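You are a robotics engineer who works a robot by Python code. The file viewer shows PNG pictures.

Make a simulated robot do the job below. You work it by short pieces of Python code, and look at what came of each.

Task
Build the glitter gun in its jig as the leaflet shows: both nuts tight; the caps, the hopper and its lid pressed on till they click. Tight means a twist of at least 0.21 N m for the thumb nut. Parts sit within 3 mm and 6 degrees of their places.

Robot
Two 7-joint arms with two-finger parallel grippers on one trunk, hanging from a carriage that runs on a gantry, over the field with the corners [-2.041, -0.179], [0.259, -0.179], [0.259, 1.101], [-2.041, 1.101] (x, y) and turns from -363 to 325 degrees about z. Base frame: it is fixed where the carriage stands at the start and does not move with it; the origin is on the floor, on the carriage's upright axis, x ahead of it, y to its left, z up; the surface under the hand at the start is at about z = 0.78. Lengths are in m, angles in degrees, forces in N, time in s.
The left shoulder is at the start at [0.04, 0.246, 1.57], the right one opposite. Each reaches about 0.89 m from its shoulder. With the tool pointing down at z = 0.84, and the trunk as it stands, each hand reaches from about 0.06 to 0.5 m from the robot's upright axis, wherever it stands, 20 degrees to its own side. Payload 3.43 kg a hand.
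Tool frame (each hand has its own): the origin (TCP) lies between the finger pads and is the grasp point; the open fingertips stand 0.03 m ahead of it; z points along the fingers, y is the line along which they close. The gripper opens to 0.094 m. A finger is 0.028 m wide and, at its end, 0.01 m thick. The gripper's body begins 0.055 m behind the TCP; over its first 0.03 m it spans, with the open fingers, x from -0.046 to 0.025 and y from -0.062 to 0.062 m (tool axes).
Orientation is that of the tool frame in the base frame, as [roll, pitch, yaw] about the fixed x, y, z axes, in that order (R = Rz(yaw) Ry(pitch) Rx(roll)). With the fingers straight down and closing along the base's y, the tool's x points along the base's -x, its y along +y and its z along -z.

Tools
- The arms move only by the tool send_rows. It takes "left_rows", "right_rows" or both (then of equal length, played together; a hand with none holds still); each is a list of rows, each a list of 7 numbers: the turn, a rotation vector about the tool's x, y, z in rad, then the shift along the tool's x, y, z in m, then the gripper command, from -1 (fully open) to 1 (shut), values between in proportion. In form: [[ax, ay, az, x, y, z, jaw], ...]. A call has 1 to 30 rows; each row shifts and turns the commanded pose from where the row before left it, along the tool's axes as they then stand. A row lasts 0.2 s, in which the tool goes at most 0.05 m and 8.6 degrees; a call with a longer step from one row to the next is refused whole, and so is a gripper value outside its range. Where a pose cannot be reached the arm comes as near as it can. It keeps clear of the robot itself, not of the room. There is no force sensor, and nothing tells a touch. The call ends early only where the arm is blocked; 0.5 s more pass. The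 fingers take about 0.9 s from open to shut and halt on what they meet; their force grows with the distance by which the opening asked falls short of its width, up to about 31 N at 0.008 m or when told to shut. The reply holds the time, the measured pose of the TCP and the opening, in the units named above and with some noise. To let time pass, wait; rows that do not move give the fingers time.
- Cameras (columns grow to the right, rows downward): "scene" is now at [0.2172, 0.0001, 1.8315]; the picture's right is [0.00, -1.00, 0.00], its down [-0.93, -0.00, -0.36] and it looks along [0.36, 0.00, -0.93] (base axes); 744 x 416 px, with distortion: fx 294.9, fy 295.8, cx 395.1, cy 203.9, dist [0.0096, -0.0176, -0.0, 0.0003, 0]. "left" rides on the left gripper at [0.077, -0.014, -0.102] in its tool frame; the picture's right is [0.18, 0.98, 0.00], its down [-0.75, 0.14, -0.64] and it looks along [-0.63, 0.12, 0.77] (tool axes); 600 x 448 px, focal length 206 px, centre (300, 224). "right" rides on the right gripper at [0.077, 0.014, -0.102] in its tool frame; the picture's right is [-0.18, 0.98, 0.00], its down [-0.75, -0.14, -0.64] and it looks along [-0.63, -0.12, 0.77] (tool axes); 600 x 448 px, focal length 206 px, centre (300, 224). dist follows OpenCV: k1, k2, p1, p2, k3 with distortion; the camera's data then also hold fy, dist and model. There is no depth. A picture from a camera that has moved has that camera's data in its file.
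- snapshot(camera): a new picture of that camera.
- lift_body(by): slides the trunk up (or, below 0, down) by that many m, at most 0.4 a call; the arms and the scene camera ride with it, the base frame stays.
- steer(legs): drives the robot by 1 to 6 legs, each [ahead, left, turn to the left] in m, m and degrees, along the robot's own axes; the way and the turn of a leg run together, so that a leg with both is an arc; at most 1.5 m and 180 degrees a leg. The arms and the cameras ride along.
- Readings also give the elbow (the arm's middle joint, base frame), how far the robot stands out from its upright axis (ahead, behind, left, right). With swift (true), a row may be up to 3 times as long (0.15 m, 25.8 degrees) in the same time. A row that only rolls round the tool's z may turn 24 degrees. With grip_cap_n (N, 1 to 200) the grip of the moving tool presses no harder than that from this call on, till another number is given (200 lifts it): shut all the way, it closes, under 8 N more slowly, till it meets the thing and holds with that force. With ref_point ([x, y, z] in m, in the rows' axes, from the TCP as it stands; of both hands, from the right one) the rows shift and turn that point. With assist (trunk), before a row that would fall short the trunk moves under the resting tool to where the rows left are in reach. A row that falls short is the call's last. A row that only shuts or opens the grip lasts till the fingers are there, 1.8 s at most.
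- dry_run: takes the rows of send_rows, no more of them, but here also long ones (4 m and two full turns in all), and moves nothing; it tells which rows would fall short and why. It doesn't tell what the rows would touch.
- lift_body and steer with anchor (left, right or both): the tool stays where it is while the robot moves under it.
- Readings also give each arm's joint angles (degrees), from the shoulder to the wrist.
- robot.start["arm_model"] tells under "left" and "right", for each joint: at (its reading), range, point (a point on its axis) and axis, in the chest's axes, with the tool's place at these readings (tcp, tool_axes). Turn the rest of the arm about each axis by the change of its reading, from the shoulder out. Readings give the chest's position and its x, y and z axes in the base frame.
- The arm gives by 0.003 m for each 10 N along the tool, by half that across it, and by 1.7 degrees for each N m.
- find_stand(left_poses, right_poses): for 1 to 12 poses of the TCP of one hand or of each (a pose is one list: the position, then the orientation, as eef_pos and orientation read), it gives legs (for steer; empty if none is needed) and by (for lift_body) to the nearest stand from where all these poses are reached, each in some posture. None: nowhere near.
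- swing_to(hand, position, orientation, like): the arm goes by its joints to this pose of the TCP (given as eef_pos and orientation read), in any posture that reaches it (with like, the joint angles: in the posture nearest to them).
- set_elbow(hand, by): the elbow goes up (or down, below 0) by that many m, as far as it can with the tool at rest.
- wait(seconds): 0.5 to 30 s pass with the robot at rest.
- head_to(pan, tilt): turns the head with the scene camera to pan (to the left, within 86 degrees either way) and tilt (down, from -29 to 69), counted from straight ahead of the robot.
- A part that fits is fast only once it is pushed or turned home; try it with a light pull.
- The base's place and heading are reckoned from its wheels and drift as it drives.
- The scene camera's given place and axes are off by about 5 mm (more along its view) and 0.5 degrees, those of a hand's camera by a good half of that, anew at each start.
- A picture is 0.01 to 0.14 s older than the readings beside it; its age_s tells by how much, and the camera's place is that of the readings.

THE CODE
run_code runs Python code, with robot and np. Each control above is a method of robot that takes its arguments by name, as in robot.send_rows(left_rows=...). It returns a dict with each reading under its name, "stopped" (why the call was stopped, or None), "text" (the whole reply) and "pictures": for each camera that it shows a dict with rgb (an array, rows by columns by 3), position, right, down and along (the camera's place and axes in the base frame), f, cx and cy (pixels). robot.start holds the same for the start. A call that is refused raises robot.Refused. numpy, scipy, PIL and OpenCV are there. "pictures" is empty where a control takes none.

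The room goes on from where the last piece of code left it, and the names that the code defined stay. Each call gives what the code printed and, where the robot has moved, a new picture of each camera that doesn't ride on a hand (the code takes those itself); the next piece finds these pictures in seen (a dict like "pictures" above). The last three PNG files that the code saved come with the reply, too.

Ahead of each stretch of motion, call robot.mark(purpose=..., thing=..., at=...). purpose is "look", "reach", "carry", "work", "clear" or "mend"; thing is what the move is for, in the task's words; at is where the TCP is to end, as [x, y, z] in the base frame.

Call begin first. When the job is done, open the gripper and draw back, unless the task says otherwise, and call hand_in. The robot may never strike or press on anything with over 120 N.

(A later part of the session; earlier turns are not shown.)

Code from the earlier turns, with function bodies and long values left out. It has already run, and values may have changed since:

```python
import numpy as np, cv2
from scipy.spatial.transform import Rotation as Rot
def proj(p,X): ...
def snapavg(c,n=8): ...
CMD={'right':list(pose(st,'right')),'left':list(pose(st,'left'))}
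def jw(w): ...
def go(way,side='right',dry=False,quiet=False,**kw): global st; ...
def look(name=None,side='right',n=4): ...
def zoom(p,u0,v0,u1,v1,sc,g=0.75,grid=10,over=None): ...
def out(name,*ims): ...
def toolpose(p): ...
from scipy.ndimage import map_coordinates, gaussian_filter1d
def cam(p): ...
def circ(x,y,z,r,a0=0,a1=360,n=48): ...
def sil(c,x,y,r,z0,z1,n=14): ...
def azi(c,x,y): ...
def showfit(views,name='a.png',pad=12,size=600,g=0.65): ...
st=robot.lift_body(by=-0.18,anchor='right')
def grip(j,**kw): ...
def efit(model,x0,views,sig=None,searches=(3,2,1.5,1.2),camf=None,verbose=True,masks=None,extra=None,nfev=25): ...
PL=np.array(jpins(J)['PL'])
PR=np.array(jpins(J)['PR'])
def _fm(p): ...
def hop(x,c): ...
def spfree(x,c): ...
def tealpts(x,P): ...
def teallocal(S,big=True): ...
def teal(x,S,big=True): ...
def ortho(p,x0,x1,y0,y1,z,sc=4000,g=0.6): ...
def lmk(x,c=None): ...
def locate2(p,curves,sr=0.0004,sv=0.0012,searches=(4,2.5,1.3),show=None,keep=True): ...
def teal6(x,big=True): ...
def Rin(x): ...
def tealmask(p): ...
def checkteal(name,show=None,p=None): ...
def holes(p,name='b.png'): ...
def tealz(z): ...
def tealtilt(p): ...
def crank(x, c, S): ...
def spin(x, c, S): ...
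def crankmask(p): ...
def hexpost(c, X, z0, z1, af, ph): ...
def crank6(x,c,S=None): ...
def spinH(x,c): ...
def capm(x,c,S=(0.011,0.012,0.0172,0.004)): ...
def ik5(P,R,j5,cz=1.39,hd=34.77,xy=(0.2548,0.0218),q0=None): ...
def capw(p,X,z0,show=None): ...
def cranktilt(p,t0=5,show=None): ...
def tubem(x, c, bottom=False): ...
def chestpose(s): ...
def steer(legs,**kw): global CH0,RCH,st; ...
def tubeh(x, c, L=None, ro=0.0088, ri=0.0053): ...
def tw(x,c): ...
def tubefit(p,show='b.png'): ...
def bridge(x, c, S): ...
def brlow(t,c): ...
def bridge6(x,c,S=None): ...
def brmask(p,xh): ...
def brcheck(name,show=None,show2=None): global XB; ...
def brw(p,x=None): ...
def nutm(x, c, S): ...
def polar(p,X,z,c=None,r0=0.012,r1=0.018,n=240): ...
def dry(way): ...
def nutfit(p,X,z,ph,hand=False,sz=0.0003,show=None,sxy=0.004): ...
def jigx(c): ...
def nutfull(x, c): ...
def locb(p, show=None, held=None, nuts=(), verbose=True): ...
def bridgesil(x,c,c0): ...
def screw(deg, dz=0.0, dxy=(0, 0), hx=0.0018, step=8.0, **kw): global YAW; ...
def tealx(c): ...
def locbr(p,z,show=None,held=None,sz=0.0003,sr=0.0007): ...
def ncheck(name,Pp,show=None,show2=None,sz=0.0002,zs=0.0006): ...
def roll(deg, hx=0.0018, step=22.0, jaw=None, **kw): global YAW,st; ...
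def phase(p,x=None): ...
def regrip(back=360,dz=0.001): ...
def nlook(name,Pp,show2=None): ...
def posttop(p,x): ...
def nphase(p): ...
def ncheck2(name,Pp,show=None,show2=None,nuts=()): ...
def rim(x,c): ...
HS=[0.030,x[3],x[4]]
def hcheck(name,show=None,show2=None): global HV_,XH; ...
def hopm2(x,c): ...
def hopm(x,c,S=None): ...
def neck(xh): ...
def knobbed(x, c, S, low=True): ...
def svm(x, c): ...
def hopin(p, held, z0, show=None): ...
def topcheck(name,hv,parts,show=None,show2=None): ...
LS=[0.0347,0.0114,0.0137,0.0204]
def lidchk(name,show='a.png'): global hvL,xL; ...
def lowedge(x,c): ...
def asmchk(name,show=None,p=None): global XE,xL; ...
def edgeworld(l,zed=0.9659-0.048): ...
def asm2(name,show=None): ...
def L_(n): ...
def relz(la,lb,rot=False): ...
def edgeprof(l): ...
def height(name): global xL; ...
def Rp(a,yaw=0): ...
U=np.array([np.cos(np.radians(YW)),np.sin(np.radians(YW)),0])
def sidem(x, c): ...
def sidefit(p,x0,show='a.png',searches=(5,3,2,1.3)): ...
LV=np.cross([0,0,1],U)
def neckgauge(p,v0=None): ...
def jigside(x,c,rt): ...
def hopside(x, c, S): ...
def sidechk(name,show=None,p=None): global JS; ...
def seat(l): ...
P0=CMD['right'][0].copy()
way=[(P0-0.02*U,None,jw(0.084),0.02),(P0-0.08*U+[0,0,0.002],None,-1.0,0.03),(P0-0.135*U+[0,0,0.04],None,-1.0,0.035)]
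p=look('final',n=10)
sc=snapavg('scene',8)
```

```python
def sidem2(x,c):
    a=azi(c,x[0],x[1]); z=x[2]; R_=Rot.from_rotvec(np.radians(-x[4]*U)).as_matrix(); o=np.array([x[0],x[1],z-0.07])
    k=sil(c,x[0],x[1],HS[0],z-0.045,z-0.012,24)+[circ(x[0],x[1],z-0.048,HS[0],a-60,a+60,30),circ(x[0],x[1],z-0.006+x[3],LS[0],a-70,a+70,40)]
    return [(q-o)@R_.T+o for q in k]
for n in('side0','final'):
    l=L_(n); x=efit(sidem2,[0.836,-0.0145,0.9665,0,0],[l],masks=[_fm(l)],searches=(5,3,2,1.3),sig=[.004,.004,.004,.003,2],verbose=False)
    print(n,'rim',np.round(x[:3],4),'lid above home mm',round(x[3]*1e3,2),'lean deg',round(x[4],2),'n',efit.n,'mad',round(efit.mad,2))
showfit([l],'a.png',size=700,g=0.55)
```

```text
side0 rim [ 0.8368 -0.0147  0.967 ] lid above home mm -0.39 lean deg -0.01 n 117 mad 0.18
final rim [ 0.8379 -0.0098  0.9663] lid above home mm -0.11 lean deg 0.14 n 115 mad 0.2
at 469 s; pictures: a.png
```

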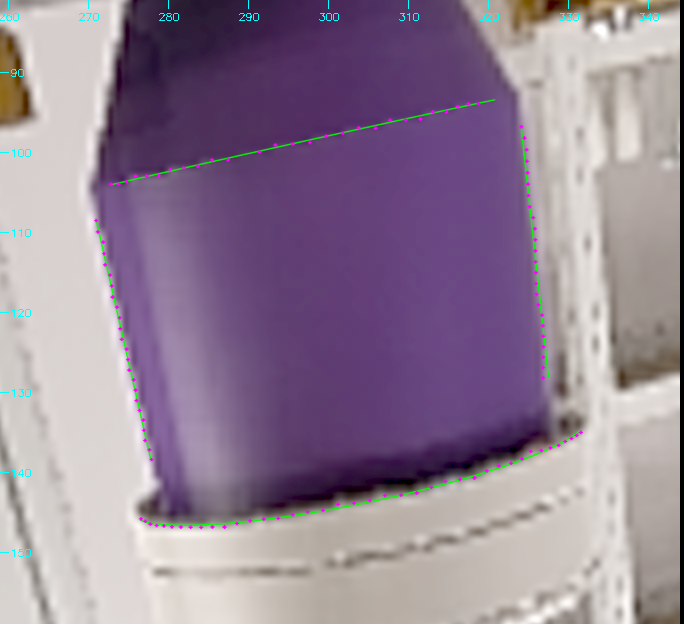

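```python
for n in('side0','final'):
    l=L_(n); x=efit(sidem2,[0.836,-0.0125,0.9665,0,0],[l],masks=[_fm(l)],searches=(6,3,2,1.3),sig=[.004,.004,.004,.003,2],verbose=False)
    def jm(x_,c):
        o=[]
        for Pp in(PL,PR): o+=sil(c,Pp[0]+x_[0],Pp[1]+x_[1],0.0088,0.850+x_[2],0.880+x_[2],20)
        return o
    J_=efit(jm,[x[0]-0.8348,x[1]+0.0139,0],[l],masks=[_fm(l)],searches=(6,3,2,1.3),sig=[.005,.005,.0005],verbose=False)
    d=(x[:2]-J_[:2]-[0.8348,-0.0139])
    print(n,'tubes shift',np.round(J_*1e3,1),'hopper off its place: along',round(d@U[:2]*1e3,2),'across',round(d@LV[:2]*1e3,2),'mad',round(efit.mad,2))
showfit([l],'a.png',size=700,g=0.55)
print(st['robot x, y, heading'],L_('side0')['chest'],L_('final')['chest'])
```

```text
side0 tubes shift [-0.1 -2.  -0. ] hopper off its place: along 2.41 across 0.04 mad 0.24
final tubes shift [-0.3  1.8 -0. ] hopper off its place: along 4.18 across 0.34 mad 0.22
[0.2501, -0.1027, 25.1] [ 0.252  -0.101   1.4957] [ 0.2514 -0.1007  1.4959]
at 469 s; pictures: a.png
```

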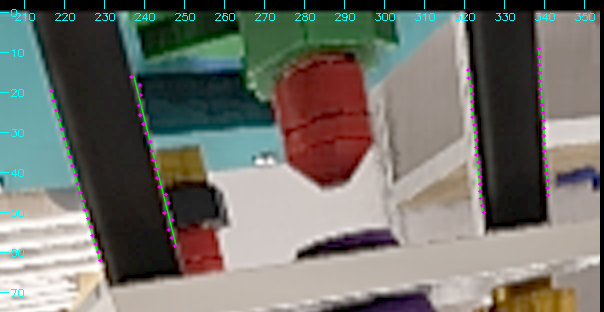

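Request:
hand_in()

```text
Handed in.
```

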